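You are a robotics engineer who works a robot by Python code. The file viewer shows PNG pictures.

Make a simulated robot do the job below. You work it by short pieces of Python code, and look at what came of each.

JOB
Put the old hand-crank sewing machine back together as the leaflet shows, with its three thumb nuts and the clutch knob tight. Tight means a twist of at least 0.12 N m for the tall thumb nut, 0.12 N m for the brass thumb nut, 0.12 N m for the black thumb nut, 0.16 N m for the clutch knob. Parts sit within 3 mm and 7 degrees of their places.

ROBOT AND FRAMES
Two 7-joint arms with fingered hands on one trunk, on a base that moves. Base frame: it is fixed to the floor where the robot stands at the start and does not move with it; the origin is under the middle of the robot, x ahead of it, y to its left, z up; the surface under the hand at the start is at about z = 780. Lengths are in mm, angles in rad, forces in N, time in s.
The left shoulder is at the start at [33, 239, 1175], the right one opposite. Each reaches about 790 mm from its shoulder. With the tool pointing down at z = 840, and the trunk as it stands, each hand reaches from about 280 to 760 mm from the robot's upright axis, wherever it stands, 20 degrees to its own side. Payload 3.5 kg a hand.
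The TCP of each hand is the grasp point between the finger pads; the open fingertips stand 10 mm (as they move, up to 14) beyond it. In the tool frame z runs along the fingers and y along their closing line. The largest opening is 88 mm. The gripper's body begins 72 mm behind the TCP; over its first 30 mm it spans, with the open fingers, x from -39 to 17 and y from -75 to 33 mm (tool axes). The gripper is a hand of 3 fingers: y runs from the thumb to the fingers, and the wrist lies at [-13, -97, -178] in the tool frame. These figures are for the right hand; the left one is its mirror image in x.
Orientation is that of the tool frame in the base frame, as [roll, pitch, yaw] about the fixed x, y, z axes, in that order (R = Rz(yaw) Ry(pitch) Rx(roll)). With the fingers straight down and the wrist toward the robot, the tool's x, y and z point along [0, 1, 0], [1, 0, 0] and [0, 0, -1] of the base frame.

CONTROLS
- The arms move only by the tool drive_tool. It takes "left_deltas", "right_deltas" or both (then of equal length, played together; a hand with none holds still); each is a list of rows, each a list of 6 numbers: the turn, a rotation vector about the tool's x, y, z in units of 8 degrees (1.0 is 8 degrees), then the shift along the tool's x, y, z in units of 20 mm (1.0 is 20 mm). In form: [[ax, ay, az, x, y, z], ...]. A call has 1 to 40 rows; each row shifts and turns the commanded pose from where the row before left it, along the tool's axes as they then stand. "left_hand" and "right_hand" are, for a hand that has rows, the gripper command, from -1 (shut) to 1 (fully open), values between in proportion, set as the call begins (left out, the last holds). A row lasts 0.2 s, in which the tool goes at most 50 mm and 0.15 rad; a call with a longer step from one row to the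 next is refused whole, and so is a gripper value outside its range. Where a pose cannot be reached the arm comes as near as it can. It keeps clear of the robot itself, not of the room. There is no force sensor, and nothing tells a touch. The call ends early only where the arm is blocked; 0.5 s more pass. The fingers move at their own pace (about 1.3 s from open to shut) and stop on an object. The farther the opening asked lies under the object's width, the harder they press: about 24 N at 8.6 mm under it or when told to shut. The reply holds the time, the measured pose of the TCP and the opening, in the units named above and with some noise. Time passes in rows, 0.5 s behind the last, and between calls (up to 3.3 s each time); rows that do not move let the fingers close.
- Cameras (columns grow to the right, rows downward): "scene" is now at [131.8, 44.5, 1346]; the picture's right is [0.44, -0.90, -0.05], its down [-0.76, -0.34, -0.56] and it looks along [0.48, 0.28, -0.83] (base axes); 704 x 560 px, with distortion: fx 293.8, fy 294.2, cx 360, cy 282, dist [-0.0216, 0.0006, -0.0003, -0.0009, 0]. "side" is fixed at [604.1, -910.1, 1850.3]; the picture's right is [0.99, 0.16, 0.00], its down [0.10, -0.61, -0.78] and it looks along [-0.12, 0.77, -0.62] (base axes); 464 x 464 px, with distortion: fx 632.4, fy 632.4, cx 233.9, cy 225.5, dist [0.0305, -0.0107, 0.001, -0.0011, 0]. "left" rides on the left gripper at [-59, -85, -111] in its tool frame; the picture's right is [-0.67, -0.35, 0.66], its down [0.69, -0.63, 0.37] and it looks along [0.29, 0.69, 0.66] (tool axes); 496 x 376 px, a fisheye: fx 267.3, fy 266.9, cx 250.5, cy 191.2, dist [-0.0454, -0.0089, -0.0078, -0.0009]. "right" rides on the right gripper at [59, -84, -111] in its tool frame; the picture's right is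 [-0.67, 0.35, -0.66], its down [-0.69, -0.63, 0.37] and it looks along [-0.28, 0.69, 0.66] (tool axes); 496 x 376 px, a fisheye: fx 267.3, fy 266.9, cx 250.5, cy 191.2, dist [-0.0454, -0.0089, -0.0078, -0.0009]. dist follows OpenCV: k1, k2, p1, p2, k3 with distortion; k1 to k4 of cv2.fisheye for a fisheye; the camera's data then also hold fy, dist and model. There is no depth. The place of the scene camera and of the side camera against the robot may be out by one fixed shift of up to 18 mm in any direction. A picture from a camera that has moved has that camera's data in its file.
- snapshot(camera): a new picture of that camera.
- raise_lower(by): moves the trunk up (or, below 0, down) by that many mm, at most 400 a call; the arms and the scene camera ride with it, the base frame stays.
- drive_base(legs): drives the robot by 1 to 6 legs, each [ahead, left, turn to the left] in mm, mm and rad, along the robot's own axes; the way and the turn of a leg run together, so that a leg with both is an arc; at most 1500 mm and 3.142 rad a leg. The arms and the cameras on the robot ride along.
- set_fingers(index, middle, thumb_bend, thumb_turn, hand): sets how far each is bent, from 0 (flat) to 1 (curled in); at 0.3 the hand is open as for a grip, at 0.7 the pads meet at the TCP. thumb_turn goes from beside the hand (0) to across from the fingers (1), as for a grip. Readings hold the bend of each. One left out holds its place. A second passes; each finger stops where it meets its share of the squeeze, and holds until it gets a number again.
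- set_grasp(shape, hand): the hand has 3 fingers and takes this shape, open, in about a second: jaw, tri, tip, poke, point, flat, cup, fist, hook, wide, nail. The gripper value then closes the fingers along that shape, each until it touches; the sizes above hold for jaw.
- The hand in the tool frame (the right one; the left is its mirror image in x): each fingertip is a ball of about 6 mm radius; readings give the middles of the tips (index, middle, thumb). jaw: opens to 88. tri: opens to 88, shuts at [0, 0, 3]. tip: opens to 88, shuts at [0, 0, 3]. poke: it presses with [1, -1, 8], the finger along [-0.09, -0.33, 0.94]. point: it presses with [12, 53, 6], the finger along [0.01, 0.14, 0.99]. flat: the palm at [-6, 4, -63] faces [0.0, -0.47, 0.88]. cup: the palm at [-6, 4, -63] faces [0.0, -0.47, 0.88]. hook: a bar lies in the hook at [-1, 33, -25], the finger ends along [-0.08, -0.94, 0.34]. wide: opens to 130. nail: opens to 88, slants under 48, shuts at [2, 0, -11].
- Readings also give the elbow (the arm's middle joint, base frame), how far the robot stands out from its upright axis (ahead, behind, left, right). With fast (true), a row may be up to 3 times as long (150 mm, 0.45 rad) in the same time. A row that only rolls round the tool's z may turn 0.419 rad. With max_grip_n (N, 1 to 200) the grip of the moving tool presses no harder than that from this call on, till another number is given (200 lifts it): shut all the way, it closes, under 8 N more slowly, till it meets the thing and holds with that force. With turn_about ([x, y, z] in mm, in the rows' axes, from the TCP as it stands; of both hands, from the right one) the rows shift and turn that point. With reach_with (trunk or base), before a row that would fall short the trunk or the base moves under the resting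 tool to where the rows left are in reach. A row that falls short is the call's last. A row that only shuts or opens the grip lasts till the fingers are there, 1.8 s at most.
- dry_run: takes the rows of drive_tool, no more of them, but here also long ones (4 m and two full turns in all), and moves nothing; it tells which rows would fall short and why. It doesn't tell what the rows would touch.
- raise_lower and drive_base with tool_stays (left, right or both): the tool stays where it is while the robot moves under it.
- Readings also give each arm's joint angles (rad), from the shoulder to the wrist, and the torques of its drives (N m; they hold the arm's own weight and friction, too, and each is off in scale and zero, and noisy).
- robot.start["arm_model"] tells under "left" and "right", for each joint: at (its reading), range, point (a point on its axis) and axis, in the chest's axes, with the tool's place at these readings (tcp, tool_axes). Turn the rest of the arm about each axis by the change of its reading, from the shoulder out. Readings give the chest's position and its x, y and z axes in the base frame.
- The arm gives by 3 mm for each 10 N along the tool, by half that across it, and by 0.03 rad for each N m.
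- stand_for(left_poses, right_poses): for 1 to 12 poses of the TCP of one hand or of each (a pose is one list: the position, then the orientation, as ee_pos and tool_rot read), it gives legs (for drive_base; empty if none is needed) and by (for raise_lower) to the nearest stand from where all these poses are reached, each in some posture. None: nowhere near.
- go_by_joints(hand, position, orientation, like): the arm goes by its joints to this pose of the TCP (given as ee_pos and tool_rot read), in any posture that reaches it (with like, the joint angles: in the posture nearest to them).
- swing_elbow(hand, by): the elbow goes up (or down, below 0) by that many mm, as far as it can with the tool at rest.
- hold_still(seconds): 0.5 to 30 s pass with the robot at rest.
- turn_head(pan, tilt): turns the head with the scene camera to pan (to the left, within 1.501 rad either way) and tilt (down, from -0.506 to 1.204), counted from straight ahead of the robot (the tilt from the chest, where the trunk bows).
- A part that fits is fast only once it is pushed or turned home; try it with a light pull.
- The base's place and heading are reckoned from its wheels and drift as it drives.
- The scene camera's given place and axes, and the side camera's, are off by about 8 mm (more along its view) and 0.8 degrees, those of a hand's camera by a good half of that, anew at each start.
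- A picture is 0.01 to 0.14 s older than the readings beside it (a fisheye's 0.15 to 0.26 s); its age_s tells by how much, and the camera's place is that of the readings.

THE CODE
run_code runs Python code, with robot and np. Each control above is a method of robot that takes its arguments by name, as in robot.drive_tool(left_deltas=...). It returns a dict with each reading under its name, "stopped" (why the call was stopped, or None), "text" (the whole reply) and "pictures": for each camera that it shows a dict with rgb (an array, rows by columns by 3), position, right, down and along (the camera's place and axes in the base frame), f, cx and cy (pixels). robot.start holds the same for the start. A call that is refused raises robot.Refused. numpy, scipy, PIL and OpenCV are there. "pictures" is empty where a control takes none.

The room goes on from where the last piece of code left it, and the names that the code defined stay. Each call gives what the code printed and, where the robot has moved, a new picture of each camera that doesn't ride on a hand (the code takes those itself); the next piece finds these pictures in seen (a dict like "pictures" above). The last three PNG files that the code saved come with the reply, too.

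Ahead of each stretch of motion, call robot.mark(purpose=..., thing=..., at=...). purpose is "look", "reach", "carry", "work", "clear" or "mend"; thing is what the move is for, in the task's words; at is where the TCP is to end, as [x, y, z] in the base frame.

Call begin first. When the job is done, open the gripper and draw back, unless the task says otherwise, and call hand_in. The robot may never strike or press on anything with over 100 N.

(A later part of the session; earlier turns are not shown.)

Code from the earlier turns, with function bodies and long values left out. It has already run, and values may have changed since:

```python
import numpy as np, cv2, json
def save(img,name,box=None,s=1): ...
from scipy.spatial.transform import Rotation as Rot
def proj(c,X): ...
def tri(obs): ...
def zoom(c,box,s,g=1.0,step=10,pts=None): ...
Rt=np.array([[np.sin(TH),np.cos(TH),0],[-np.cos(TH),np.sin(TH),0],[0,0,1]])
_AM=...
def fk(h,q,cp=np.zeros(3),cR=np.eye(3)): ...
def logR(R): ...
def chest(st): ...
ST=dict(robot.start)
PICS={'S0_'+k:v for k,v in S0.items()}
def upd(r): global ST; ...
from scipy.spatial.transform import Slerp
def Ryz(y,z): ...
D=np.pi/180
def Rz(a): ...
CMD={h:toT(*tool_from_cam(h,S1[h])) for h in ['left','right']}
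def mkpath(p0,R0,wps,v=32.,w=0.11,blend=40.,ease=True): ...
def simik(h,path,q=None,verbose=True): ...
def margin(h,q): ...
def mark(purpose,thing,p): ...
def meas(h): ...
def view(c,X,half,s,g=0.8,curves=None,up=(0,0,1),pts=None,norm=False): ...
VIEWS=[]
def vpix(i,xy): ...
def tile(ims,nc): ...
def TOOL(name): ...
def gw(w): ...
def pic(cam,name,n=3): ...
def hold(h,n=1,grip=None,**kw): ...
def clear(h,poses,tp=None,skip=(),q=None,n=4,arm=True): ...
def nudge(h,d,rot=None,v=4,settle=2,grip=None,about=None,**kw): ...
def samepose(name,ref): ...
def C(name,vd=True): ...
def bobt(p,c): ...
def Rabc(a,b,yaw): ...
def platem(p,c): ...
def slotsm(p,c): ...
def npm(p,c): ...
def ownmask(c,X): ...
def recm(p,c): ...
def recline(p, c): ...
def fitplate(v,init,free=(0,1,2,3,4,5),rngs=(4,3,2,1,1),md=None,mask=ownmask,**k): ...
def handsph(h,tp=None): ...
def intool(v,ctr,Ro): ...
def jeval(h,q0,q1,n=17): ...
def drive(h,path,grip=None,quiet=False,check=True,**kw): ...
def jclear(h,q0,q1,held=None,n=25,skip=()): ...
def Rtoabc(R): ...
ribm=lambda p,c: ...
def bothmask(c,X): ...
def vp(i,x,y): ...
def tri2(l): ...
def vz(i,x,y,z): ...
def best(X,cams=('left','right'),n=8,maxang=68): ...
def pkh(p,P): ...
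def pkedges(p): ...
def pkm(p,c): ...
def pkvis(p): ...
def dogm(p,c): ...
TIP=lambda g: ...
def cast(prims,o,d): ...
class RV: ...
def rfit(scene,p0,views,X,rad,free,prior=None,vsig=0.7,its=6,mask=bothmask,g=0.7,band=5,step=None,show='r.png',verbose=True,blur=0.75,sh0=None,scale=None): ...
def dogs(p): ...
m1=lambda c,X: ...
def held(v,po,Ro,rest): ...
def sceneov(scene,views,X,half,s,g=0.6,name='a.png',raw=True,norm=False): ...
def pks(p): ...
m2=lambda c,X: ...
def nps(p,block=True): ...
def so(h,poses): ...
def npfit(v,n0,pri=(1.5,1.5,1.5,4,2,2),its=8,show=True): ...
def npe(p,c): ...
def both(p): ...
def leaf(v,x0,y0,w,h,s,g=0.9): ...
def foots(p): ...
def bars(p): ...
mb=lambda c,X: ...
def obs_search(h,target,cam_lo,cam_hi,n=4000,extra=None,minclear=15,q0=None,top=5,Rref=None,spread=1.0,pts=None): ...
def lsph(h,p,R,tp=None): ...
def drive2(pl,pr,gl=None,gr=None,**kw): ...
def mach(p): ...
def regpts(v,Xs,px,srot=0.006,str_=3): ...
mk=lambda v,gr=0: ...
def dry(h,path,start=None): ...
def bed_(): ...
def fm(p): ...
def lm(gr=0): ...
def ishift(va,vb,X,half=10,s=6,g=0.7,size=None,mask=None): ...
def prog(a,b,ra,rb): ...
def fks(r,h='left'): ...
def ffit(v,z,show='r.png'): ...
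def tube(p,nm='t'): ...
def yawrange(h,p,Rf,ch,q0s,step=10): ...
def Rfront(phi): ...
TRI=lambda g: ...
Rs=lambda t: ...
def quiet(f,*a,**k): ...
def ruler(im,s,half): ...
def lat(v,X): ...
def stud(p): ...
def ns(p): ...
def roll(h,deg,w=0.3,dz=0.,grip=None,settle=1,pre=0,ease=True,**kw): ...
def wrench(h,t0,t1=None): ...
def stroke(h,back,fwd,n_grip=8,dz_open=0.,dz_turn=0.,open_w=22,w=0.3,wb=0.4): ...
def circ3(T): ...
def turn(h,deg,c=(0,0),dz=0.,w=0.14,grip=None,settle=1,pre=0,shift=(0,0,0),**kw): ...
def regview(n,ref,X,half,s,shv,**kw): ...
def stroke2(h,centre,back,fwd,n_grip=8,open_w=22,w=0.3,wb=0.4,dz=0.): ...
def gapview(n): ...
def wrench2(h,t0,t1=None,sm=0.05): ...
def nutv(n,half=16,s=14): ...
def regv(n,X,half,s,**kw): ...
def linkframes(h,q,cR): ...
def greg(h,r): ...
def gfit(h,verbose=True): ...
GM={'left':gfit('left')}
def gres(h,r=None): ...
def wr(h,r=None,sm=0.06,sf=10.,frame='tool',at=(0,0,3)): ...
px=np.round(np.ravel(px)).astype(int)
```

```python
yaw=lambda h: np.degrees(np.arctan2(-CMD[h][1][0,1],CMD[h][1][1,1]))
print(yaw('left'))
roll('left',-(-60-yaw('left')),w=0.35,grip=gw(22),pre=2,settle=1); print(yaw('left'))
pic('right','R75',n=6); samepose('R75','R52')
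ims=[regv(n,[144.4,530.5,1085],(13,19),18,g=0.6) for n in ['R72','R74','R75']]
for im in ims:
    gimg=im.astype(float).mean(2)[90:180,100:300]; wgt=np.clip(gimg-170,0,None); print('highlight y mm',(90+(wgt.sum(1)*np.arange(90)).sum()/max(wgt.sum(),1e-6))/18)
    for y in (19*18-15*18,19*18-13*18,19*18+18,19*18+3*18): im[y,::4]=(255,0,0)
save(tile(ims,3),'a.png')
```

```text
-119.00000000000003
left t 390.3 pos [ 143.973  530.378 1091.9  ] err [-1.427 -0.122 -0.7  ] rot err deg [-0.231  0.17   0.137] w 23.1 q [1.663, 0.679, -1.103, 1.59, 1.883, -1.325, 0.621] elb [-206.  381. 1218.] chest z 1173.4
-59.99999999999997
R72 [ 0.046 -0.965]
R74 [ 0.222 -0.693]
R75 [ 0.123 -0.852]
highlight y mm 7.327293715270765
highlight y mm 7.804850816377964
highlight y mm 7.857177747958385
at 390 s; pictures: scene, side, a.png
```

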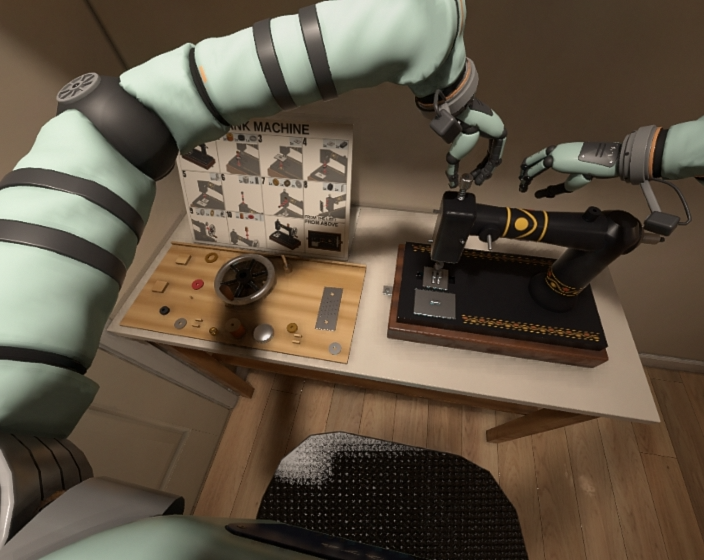

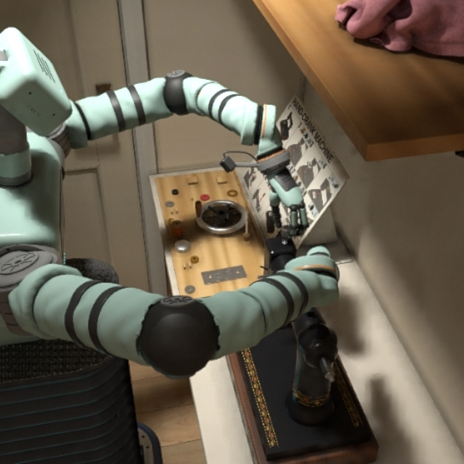

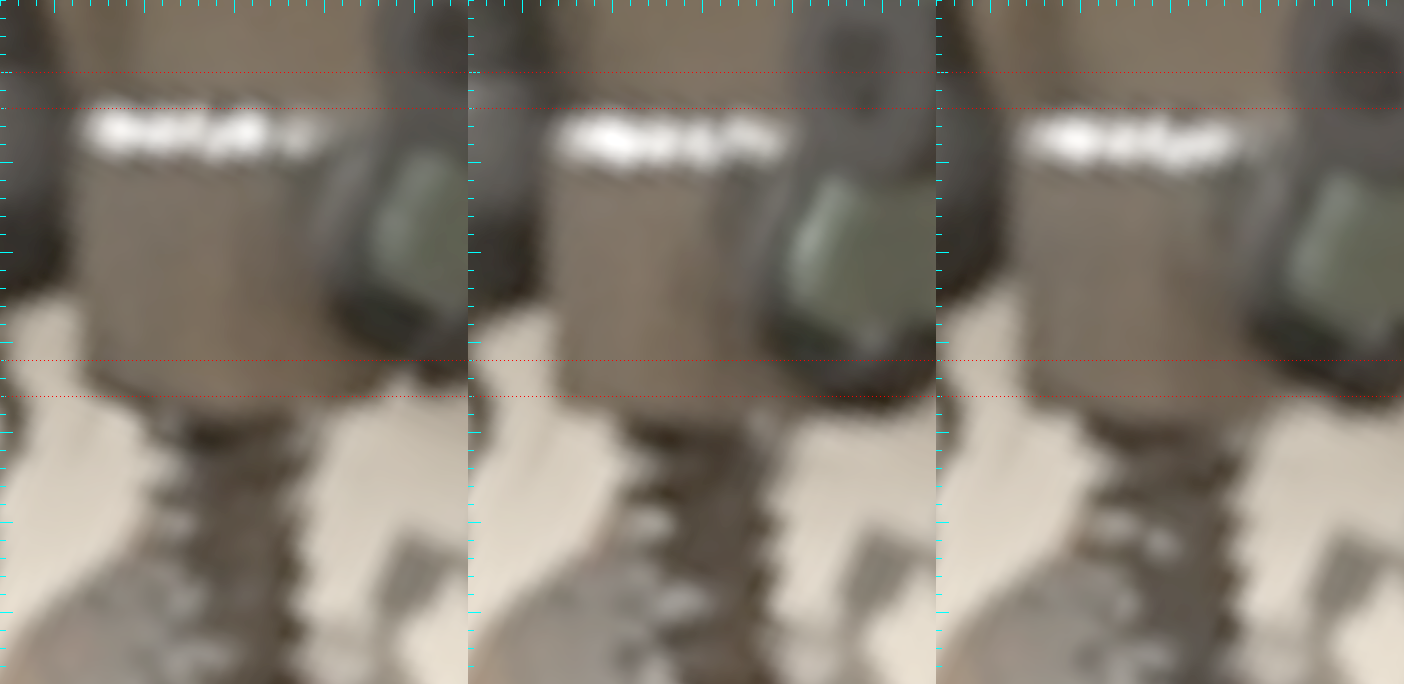

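```python
def Rside(head,down=0.,xs=-1):
    """tool z along heading (deg from +u), pitched down by 'down'; tool x pointing down (xs=-1) or up (+1)"""
    z=np.array([np.cos(head*D)*np.cos(down*D),np.sin(head*D)*np.cos(down*D),-np.sin(down*D)]); y=np.array([-np.sin(head*D),np.cos(head*D),0])*(-xs); return Ryz(y,z)
NT=np.array([144.8,530.5,1089.5])
p0,R0=CMD['left']
for xs in (-1,1):
  for head in (-20,10,40,70,100,130):
    for dn in (15,):
        R=Rside(head,dn,xs); path=mkpath(p0,R0,[(p0+[0,0,15],R0),(NT+[0,0,15],R)],v=20,w=0.12)
        s=simik('left',path,verbose=False); ok=all(o[1] for o in s)
        print(xs,head,dn,'rot',round(np.linalg.norm(logR(R@R0.T))/D),ok,s[-1][0].round(2),'mg %.2f'%min(margin('left',o[0]).min() for o in s),'elb',s[-1][2][3].round(),'wrist',s[-1][2][5].round())
print(_AM['left']['rng'].T)
```

```text
-1 -20 15 rot 84 True [ 1.13  0.8  -0.87  1.73  1.91 -0.52  1.05] mg 0.78 elb [-283.  334. 1092.] wrist [ -53.  499. 1138.]
-1 10 15 rot 99 True [ 0.91  0.6  -0.68  2.08  0.66 -1.03  2.36] mg 0.44 elb [-254.  311. 1017.] wrist [ -11.  405. 1138.]
-1 40 15 rot 119 True [ 0.94  0.33 -0.8   2.12  0.35 -1.83  2.94] mg 0.07 elb [-172.  318.  990.] wrist [  73.  344. 1138.]
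-1 70 15 rot 141 True [ 0.82 -0.19 -0.72  1.83 -0.19 -2.17  2.97] mg 0.03 elb [-33. 260. 954.] wrist [ 176.  333. 1138.]
-1 100 15 rot 164 False [ 0.8  -0.37 -0.57  1.64 -0.58 -2.23  2.97] mg 0.03 elb [ 12. 236. 962.] wrist [ 204.  361. 1136.]
-1 130 15 rot 172 False [ 2.04 -0.37 -2.25  0.4   2.83 -2.83 -1.52] mg 0.03 elb [  91.  294. 1192.] wrist [ 313.  467. 1135.]
1 -20 15 rot 149 False [ 1.68  0.04 -0.01  0.06  2.83 -2.83 -1.92] mg 0.03 elb [ -40.  376. 1191.] wrist [  35.  651. 1157.]
1 10 15 rot 126 True [ 1.19  0.4  -0.45  1.18  2.74 -1.86 -1.97] mg 0.12 elb [-177.  364. 1069.] wrist [ -38.  596. 1163.]
1 40 15 rot 105 True [ 1.04  0.64 -0.61  1.74  2.13 -0.96 -1.83] mg 0.63 elb [-256.  332. 1053.] wrist [ -47.  496. 1163.]
1 70 15 rot 88 True [ 1.28  0.85 -1.05  2.09  0.67 -0.64 -0.29] mg 0.42 elb [-283.  345. 1131.] wrist [  -4.  405. 1163.]
1 100 15 rot 77 True [ 1.63  0.67 -1.4   2.13  0.61 -1.53  0.69] mg 0.38 elb [-204.  382. 1202.] wrist [  79.  348. 1163.]
1 130 15 rot 76 True [ 2.03  0.35 -1.68  1.85  1.28 -2.12  1.4 ] mg 0.65 elb [ -79.  372. 1285.] wrist [ 179.  339. 1163.]
[[-1.152 -0.401 -2.566  0.035 -2.862 -2.862 -3.002]
 [ 2.967  2.566  2.566  2.513  2.862  2.862  3.002]]
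at 390 s; pictures: none, as the robot has not moved
```

```python
h='left'; p0,R0=CMD[h]; Rs=Rside(10,12,-1); Pg=NT+Rs[:,2]*1.0+[0,0,0]
up=np.array([0,0,26.])
Rm=Slerp([0,1],Rot.from_matrix(np.array([R0,Rs])))(0.12).as_matrix()
pa=mkpath(p0,R0,[(p0+[0,0,12],R0),(p0+up,Rm)],v=14,w=0.1)
pb=mkpath(p0+up,Rm,[(Pg+[0,0,22],Rs),(Pg,Rs,10)],v=20,w=0.13)
clear(h,pa,tp=TRI(35),skip=('topstud',)); s=simik(h,pa,verbose=False)
clear(h,pb,tp=TIP(50),skip=('topstud',),q=s[-1][0])
print(dry(h,pa+pb),len(pa),len(pb))
# distance to the parked right hand
Sr=lsph('right',*CMD['right'])
print(min((np.linalg.norm(lsph(h,p,R,TIP(100))[:,None,:3]-Sr[None,:,:3],axis=2)-Sr[None,:,3]).min() for p,R in pa+pb))
```

```text
clear: [('head', (29.1, 'index', 0)), ('arm', (39.3, 'index', 0)), ('pinhi', (52.6, 'thumb', 0)), ('tenboss', (58.8, 'index', 0))] | IK fail [] q end [ 1.636  0.732 -1.049  1.615  1.885 -1.237  0.726] mg 0.90
clear: [('head', (21.8, 'middle', 16)), ('arm', (37.2, 'thumb', 16)), ('pinhi', (46.6, 'middle', 16)), ('tenboss', (56.5, 'thumb', 16))] | IK fail [] q end [ 0.835  0.565 -0.672  2.06   0.571 -0.943  2.321] mg 0.44
every row is in reach 5 17
31.743221264319985
at 390 s; pictures: scene, side
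```

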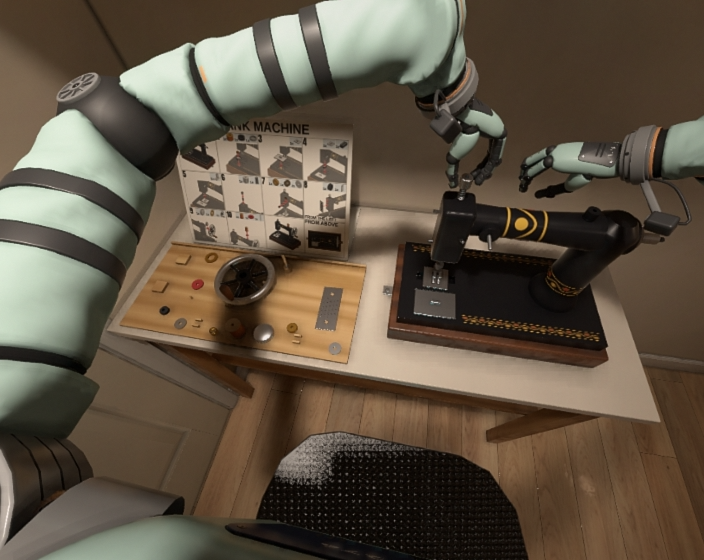

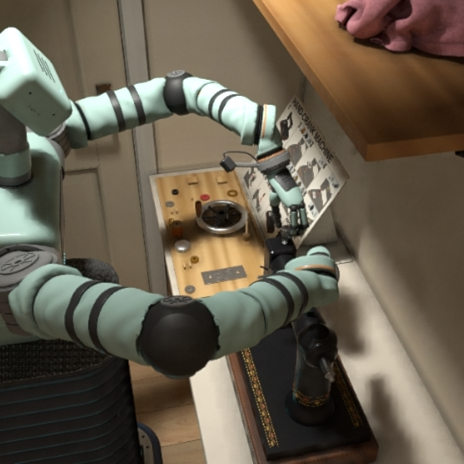

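```python
mark('reach','tall thumb nut',Pg)
drive(h,pa,quiet=True); upd(robot.set_grasp(shape='tip',hand='left'))
drive(h,pb+[pb[-1]],grip=gw(32))
print(ST['left_fingertips'],*wr('left'))
pic('right','R76'); samepose('R76','R52'); pic('left','L105')
save(tile([ruler(view(n,NT,32,9,norm=99.5),9,32) for n in ['R76','L105']],2),'a.png')
```

```text
left t 396.5 pos [ 145.026  531.479 1087.6  ] err [-0.738  0.809 -1.692] rot err deg [0.086 0.036 0.006] w 34.7 q [0.824, 0.545, -0.654, 2.059, 0.581, -0.956, 2.292] elb [-246.  292.  990.] chest z 1173.9
[[-1.0, 22.3, 3.3], [8.4, -2.7, -39.6], [-0.9, -22.7, 2.2]] [ 0.4 -0.9 -1.4] [ 0.005 -0.02   0.021] 0.053
at 397 s; pictures: scene, side, a.png
```

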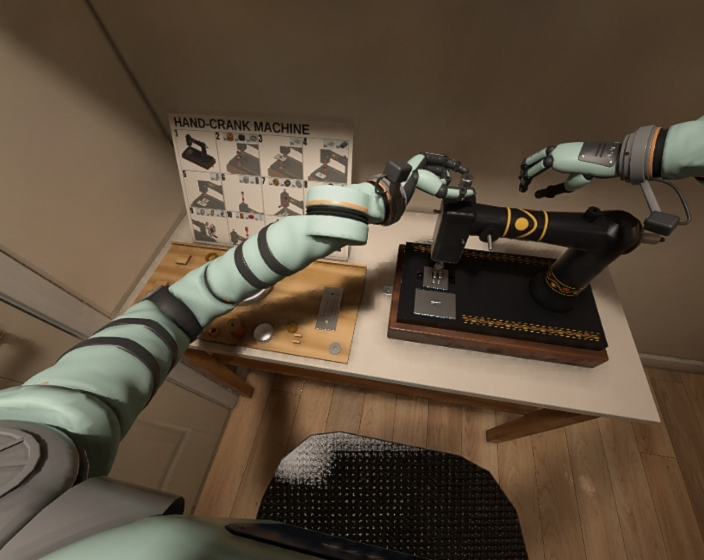

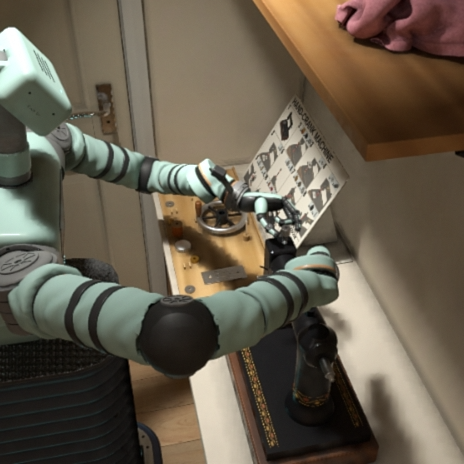

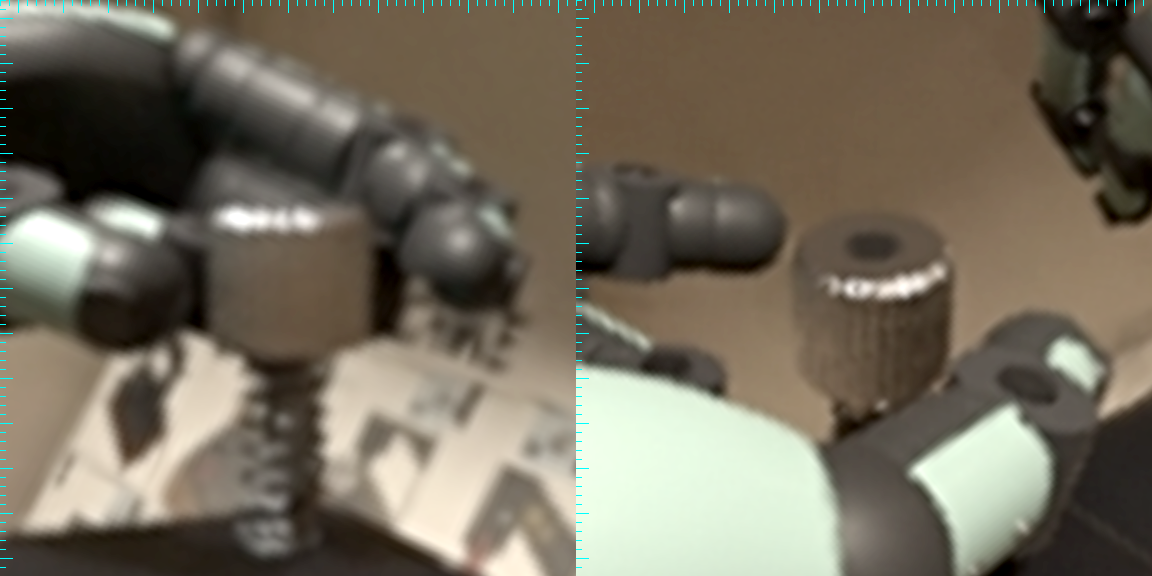

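```python
iR,iL=len(VIEWS)-2,len(VIEWS)-1
cR,cL=VIEWS[iR][0],VIEWS[iL][0]
nt,e1=tri([(cR,vpix(iR,(290,210))),(cL,vpix(iL,(873-576,245)))])
it_,e2=tri([(cR,vpix(iR,(452,252))),(cL,vpix(iL,(745-576,226)))])
th_,e3=tri([(cR,vpix(iR,(135,290))),(cL,vpix(iL,(1042-576,365)))])
p,R=TOOL('L105')
for nm,X_,e in [('nut top',nt,e1),('index',it_,e2),('thumb',th_,e3)]: print(nm,X_,R.T@(X_-p),e)
print('nut mid',R.T@(nt-[0,0,7.1]-p))
```

```text
nut top [ 145.077  529.777 1096.91 ] [-9.783 -2.284 -2.752] [array([-2. , -0.3]), array([ 1.3, -2.5])]
index [ 142.626  551.031 1091.23 ] [-4.488 19.075 -0.354] [array([-2.1, -0.2]), array([ 1.4, -2.4])]
thumb [ 151.056  509.755 1089.445] [ -2.99  -23.035   1.192] [array([-2.3, -0.6]), array([ 1.1, -2.9])]
nut mid [-2.838 -2.284 -1.274]
at 397 s; pictures: none, as the robot has not moved
```

```python
mark('work','tall thumb nut',CMD[h][0])
p,R=CMD[h]; p=p+R[:,2]*1.6+[0,0,-0.2]
drive(h,[(p,R)]*5,grip=gw(7),max_grip_n=30); print(ST['left_fingertips'],*wr('left',sm=1.))
def wrax(h,ax,at,r=None,sm=0.04,sf=10.):
    """force and moment about the table-frame axis ax through table point at"""
    r=ST if r is None else r; cp,cR=chest(r); Rc=Rt.T@cR; p,R,pts,axs=fk(h,r[h+'_joint angles'],Rt.T@cp,Rc)
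    pm,Rm_=(meas(h) if r is ST else (None,None)); p=p+R@np.array(at,float)
    ax=np.array(ax,float); e1=np.cross(ax,[.3,.5,.8]); e1/=np.linalg.norm(e1); B=np.c_[e1,np.cross(ax,e1),ax]
    J=np.c_[np.cross(axs,p-pts)/1000,axs@B]*GM[h]['sc'][:,None]; sg=np.array([.45,.6,.27,.25,.05,.06,.04]); dt=gres(h,r)
    A=J/sg[:,None]; pr=np.diag([1/sf]*3+[1/sm,1/sm,1/1.]); H=np.linalg.inv(A.T@A+pr@pr); w=-H@A.T@(dt/sg)
    return w[:3].round(1),round(float(w[5]),3),round(float(np.sqrt(H[5,5])),3)
print(wrax(h,[0,0,1],[0,0,-1]))
pic('left','K0'); pic('right','KR0'); samepose('KR0','R52')
save(tile([ruler(view(n,NT,24,12,norm=99.5),12,24) for n in ['KR0','K0']],2),'a.png')
```

```text
left t 398.0 pos [ 147.25  530.86 1088.9 ] err [-0.055 -0.081  0.141] rot err deg [0.076 0.092 0.006] w 15.8 q [0.826, 0.538, -0.656, 2.058, 0.578, -0.96, 2.293] elb [-244.  292.  985.] chest z 1173.2
[[-0.7, 9.8, 2.1], [8.3, -3.6, -45.5], [-0.6, -11.5, 1.4]] [-0.5 -1.4  3.4] [ 0.054 -0.024  0.023] 0.121
(array([ 3.7, -0.7, -0.2]), -0.058, 0.203)
at 398 s; pictures: scene, side, a.png
```

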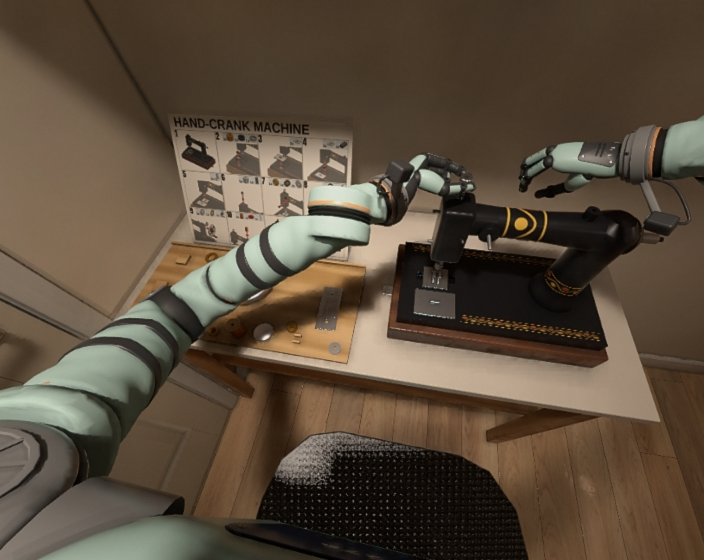

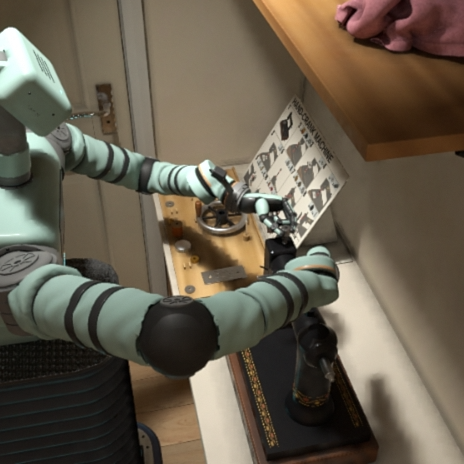

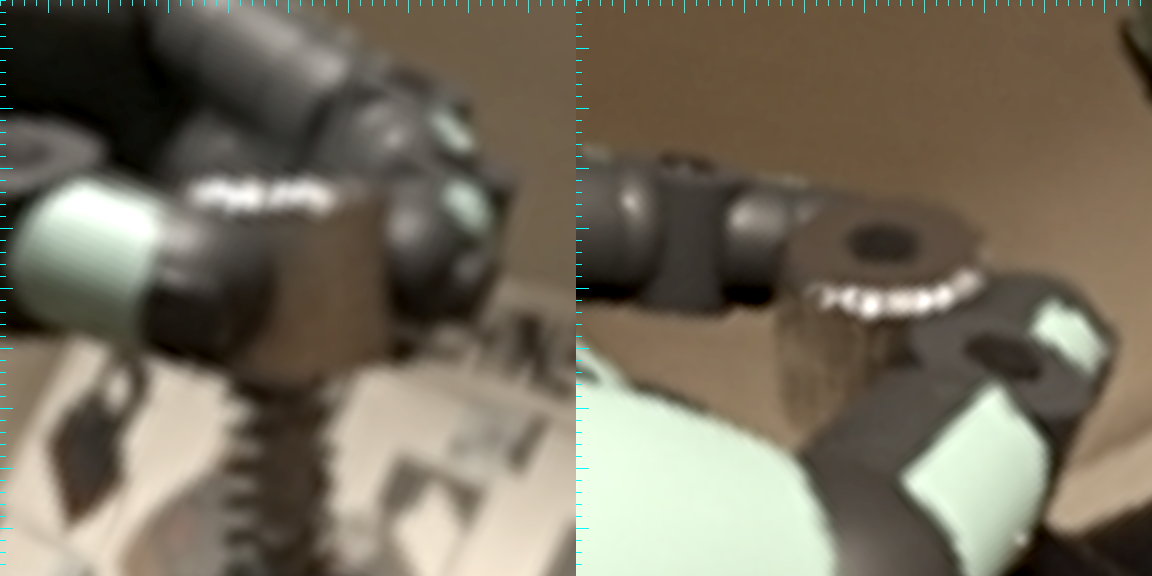

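```python
p,R=CMD[h]; CN=p+R@np.array([0,-0.3,-2.6]); print(CN)
for k in range(1,5):
    nudge(h,[0,0,0],rot=[0,0,-4],about=CN,settle=0,quiet=True)
    print(ST['clock'],ST['left_fingertips'][0],ST['left_fingertips'][2],ST['left_width'],wrax(h,[0,0,1],[0,0,-2.6]),gres(h).round(2),(logR(meas('left')[1]@CMD['left'][1].T)/D).round(2)); pic('left','K%d'%k); pic('right','KR%d'%k); samepose('KR%d'%k,'R52')
px=np.round(proj(C('K0'),NT+[0,0,4])[0]).astype(int)
save(tile([zoom(PICS['K%d'%k],(px[0]-26,px[1]-26,px[0]+26,px[1]+26),9,g=0.8,step=0) for k in range(5)],3),'a.png')
save(tile([view('KR%d'%k,NT,20,11,norm=99.5) for k in range(5)],3),'b.png')
```

```text
[ 144.852  530.205 1089.3  ]
398.7 [-0.7, 9.8, 2.1] [-0.1, -11.3, 2.1] 15.8 (array([ 1.6, -0.2,  0.2]), -0.262, 0.203) [-0.34  0.98  0.38 -0.6  -0.23 -0.32  0.03] [0.02 0.14 0.29]
399.5 [-0.8, 9.2, 2.4] [-0.8, -8.4, 0.6] 14.9 (array([ 5.6, -3.1, -0.3]), 0.326, 0.206) [-0.28  2.52  1.69 -1.85 -0.39 -0.47  0.01] [-0.24  0.18  0.18]
400.4 [-1.9, 8.9, 1.7] [0.1, -9.5, 2.6] 12.4 (array([ 8. ,  0.3, -1.4]), -0.152, 0.216) [-0.24  3.43  1.77 -1.14 -0.36 -0.33  0.06] [-0.34  0.2   0.41]
401.2 [-1.1, 9.1, 2.0] [-1.4, -10.3, 2.1] 12.8 (array([8. , 0.1, 0.9]), 0.436, 0.242) [-0.99  3.76  0.08 -1.35 -0.06 -0.37 -0.05] [-0.06  0.08  0.31]
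at 401 s; pictures: scene, side, a.png, b.png
```

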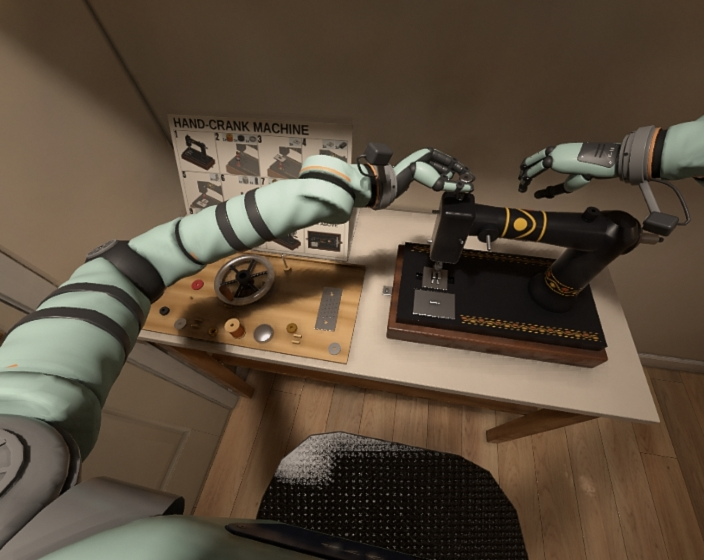

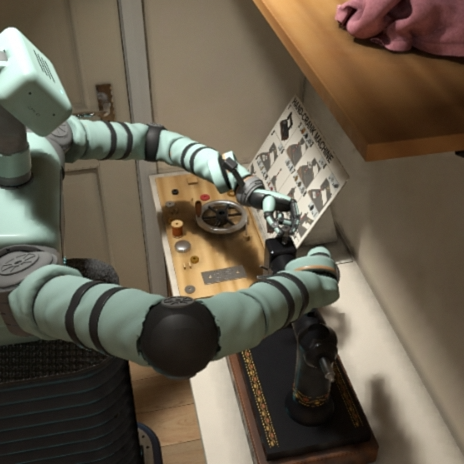

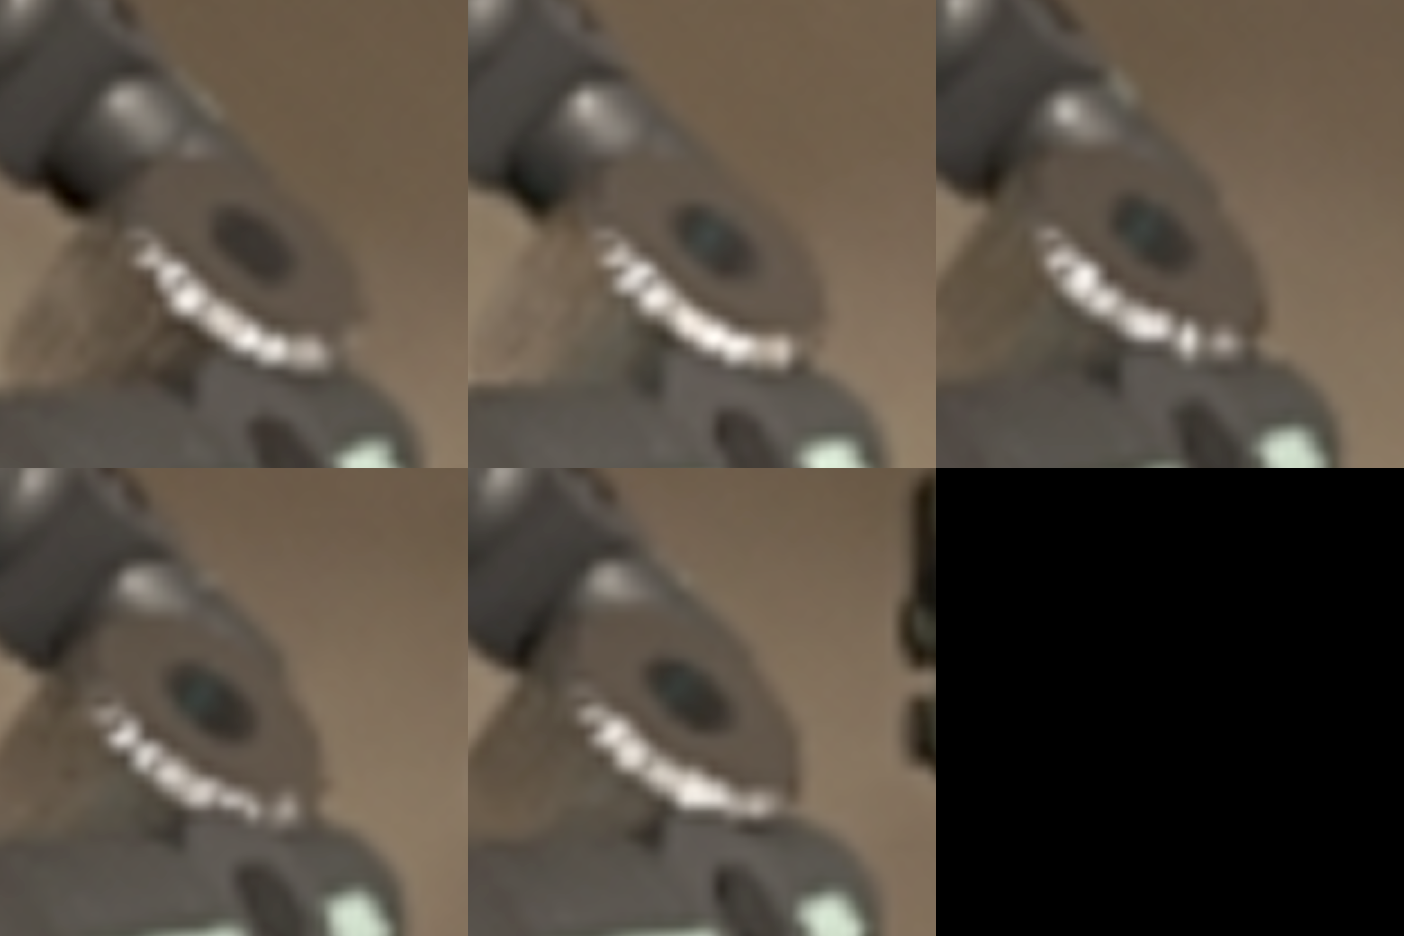

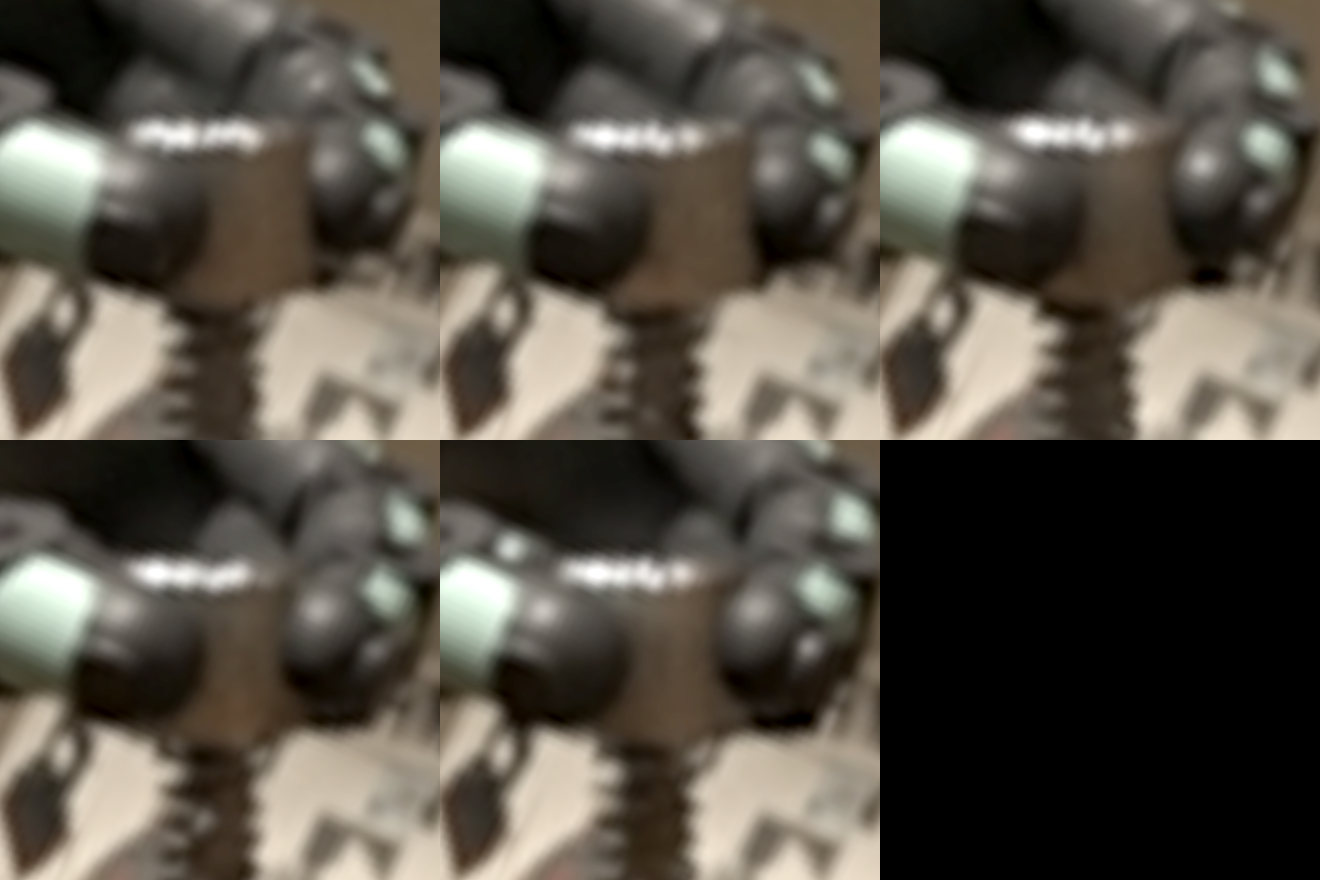

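```python
p,R=CMD[h]; p1=p-R[:,2]*1.8
path=[(p1,R)]*2
for a in (3,8,13,18,20):
    Q=Rz(-a*D); path.append((CN+Q@(p1-CN),Q@R))
drive(h,path,grip=-1,max_grip_n=30)
print(ST['clock'],ST['left_fingertips'][0],ST['left_fingertips'][2],ST['left_width'],wrax(h,[0,0,1],[0,0,-2.6]),gres(h).round(2)); k=5; pic('left','K%d'%k); pic('right','KR%d'%k); samepose('KR%d'%k,'R52')
pr=np.round(proj(C('KR0'),NT+[0,0,6])[0]).astype(int)
ims=[]
for n in ['R72','R74','R75','R76']+['KR%d'%k for k in range(6)]:
    a=PICS[n]['rgb'][pr[1]-14:pr[1]+14,pr[0]-14:pr[0]+14]; ims.append(cv2.resize(a,None,fx=10,fy=10,interpolation=cv2.INTER_NEAREST)); print(n,ishift('R60',n,[144.4,530.5,1052],half=(22,10)))
save(tile(ims,5),'a.png')
save(tile([view('KR5',NT,20,11,norm=99.5),view('K5',NT,20,11,norm=99.5)],2),'b.png')
```

```text
left t 403.0 pos [ 153.318  524.533 1087.5  ] err [ 7.631 -5.598 -1.634] rot err deg [-0.125  0.399 -0.176] w 9.4 q [1.806, 0.864, -1.911, 1.642, 0.869, 0.574, 1.983] elb [-251.  358. 1254.] chest z 1174.7
403.0 [-1.0, 6.4, 0.9] [-0.7, -5.9, 1.3] 9.4 (array([15.8, -8.6, -3.7]), 0.244, 0.213) [-0.32  9.76 -1.67 -6.46  0.78 -0.39  0.17]
R72 (array([-0.173, -1.159]), 0.934)
R74 (array([ 0.123, -0.651]), 0.931)
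R75 (array([-0.049, -0.944]), 0.925)
R76 (array([ 0.021, -0.897]), 0.944)
KR0 (array([-0.366, -1.094]), 0.989)
KR1 (array([-0.311, -0.946]), 0.984)
KR2 (array([-0.661, -1.294]), 0.99)
KR3 (array([-0.453, -1.196]), 0.991)
KR4 (array([-0.642, -1.216]), 0.987)
KR5 (array([-0.488, -1.317]), 0.989)
at 403 s; pictures: scene, side, a.png, b.png
```

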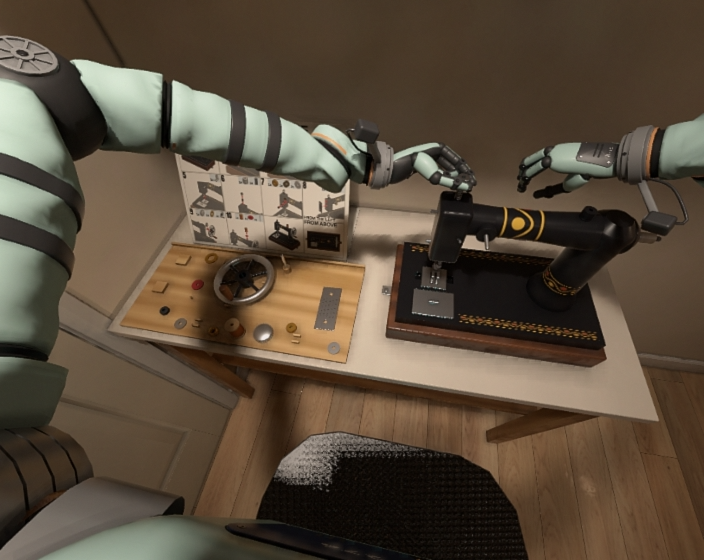

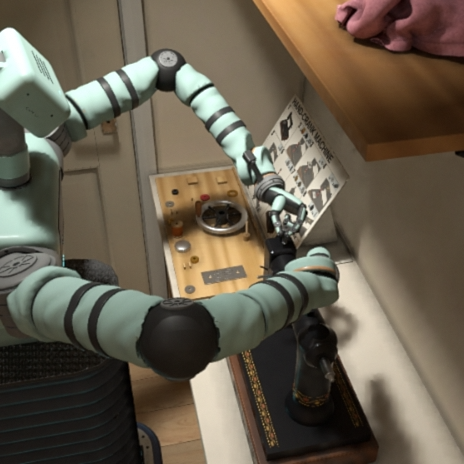

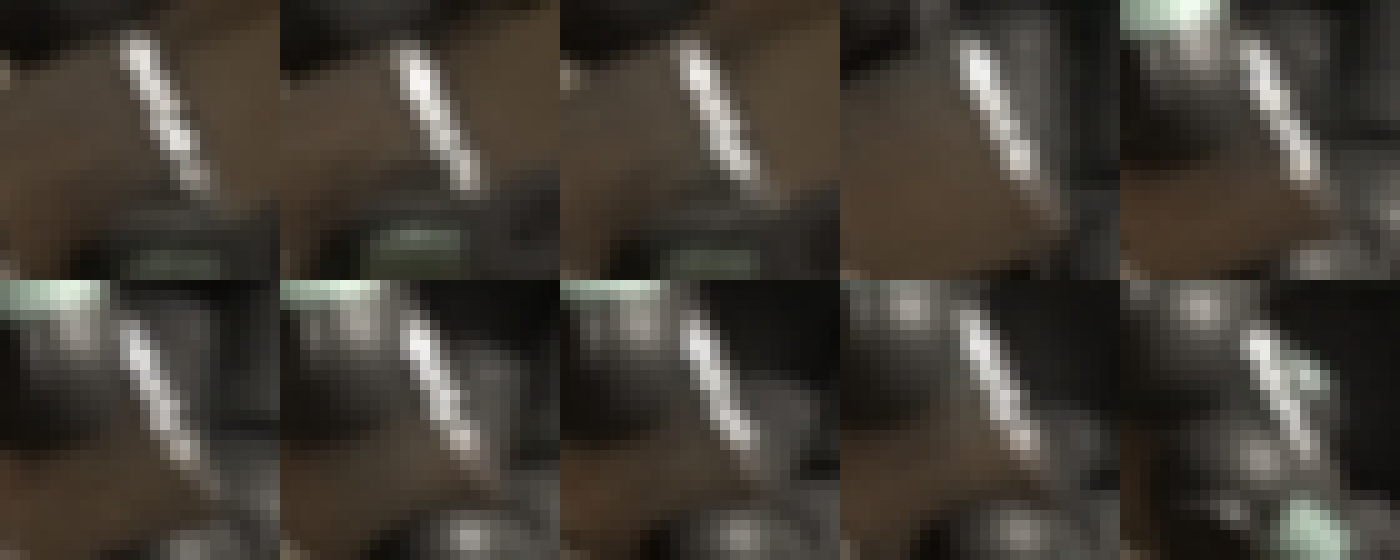

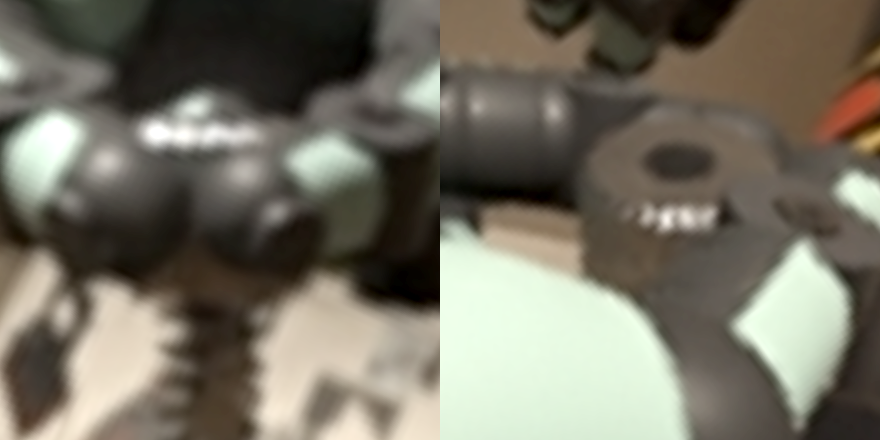

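```python
mark('clear','tall thumb nut',CMD[h][0])
hold(h,4,grip=gw(34)); print(wrax(h,[0,0,1],[0,0,-2.6]),gres(h).round(2))
pic('right','R77'); samepose('R77','R52')
save(tile([view('R76',NT-[0,0,10],30,8,norm=99.5),view('R77',NT-[0,0,10],30,8,norm=99.5)],2),'a.png')
```

```text
left t 405.0 pos [ 145.238  529.477 1089.7  ] err [-0.449 -0.654  0.566] rot err deg [-0.259  0.082  0.051] w 34.9 q [1.815, 0.873, -1.922, 1.635, 0.857, 0.585, 1.993] elb [-249.  358. 1257.] chest z 1173.6
(array([-0.6, -0.3,  0.2]), 0.035, 0.215) [-0.34 -0.34  0.14 -0.05 -0.   -0.01  0.02]
at 405 s; pictures: scene, side, a.png
```

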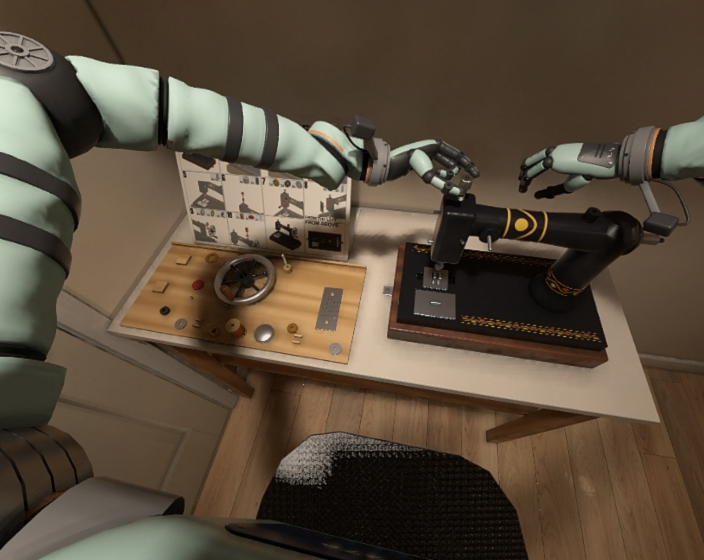

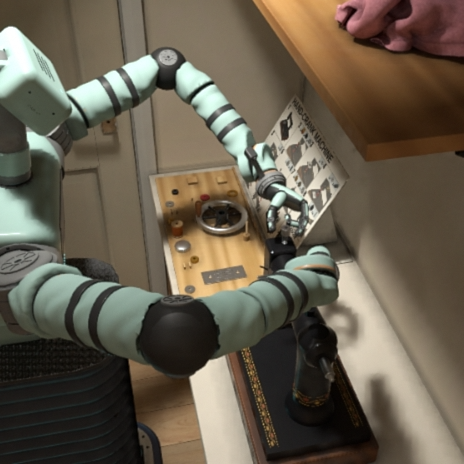

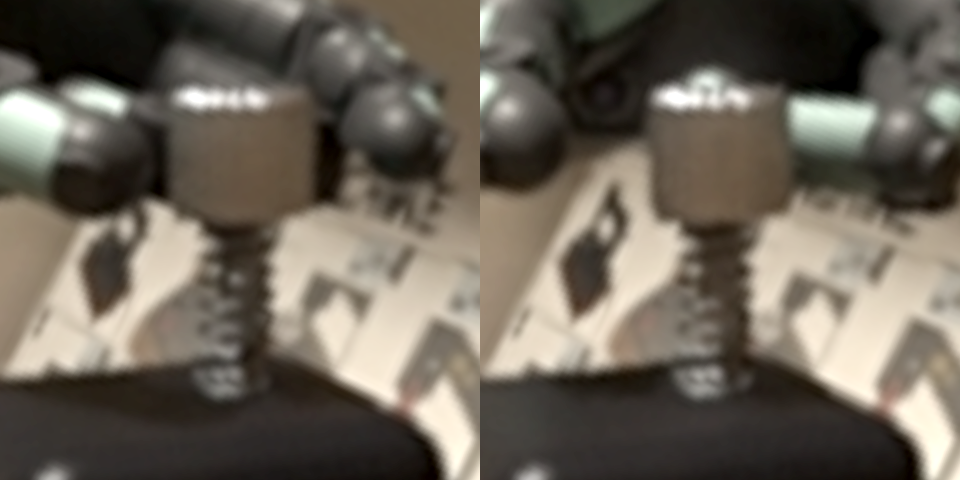

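```python
mark('work','tall thumb nut',CMD[h][0])
p,R=CMD[h]; p1=p-R[:,2]*3.0
drive(h,[(p1,R)]*4,grip=-1,max_grip_n=8); 
if ST['left_width']>20: hold(h,2)
print(ST['left_fingertips'],ST['left_width'],wr(h,sm=0.1)[0])
pic('left','K0')
for k in range(5):
    nudge(h,R[:,2]*1.5,settle=0,quiet=True); F=wr(h,sm=0.1)[0]
    print(ST['clock'],ST['left_fingertips'][0],ST['left_fingertips'][2],ST['left_width'],'F',F,'err z',(meas(h)[0]-CMD[h][0])@R[:,2]); pic('left','K%d'%(k+1))
    if F[2]<-12: break
px=np.round(proj(C('K0'),NT+[0,0,4])[0]).astype(int)
save(tile([zoom(PICS['K%d'%j],(px[0]-30,px[1]-30,px[0]+30,px[1]+30),7,g=0.8,step=0) for j in range(k+2)],3),'a.png')
```

```text
left t 406.3 pos [ 140.812  531.347 1089.5  ] err [-2.237 -0.071 -0.257] rot err deg [-0.172  0.042 -0.016] w 10.5 q [1.819, 0.876, -1.929, 1.632, 0.846, 0.595, 1.998] elb [-253.  357. 1257.] chest z 1173.6
[[0.1, 13.7, 4.0], [8.2, -2.7, -40.5], [0.2, -12.9, 2.9]] 10.5 [ 0.3  1.9 -0.6]
406.9 [-0.5, 11.5, 4.0] [-0.9, -13.4, 2.3] 10.5 F [-0.9  2.2 -1.5] err z -2.4161183623009737
407.5 [-0.5, 11.5, 4.0] [-0.9, -13.4, 2.3] 10.9 F [-1.2  1.5 -3.9] err z -4.014514400315701
407.9 [-0.5, 11.5, 4.0] [-0.9, -13.4, 2.3] 11.0 F [-0.7  1.9 -5.2] err z -3.7775183746456316
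408.4 [-0.4, 10.9, 3.4] [-0.9, -13.4, 2.3] 11.2 F [-0.8  0.8 -3.3] err z -2.2522323837427827
408.8 [-0.4, 9.7, 3.9] [-0.9, -13.4, 2.3] 11.2 F [-1.   1.3 -3.2] err z -2.8114732355543453
at 409 s; pictures: scene, side, a.png
```

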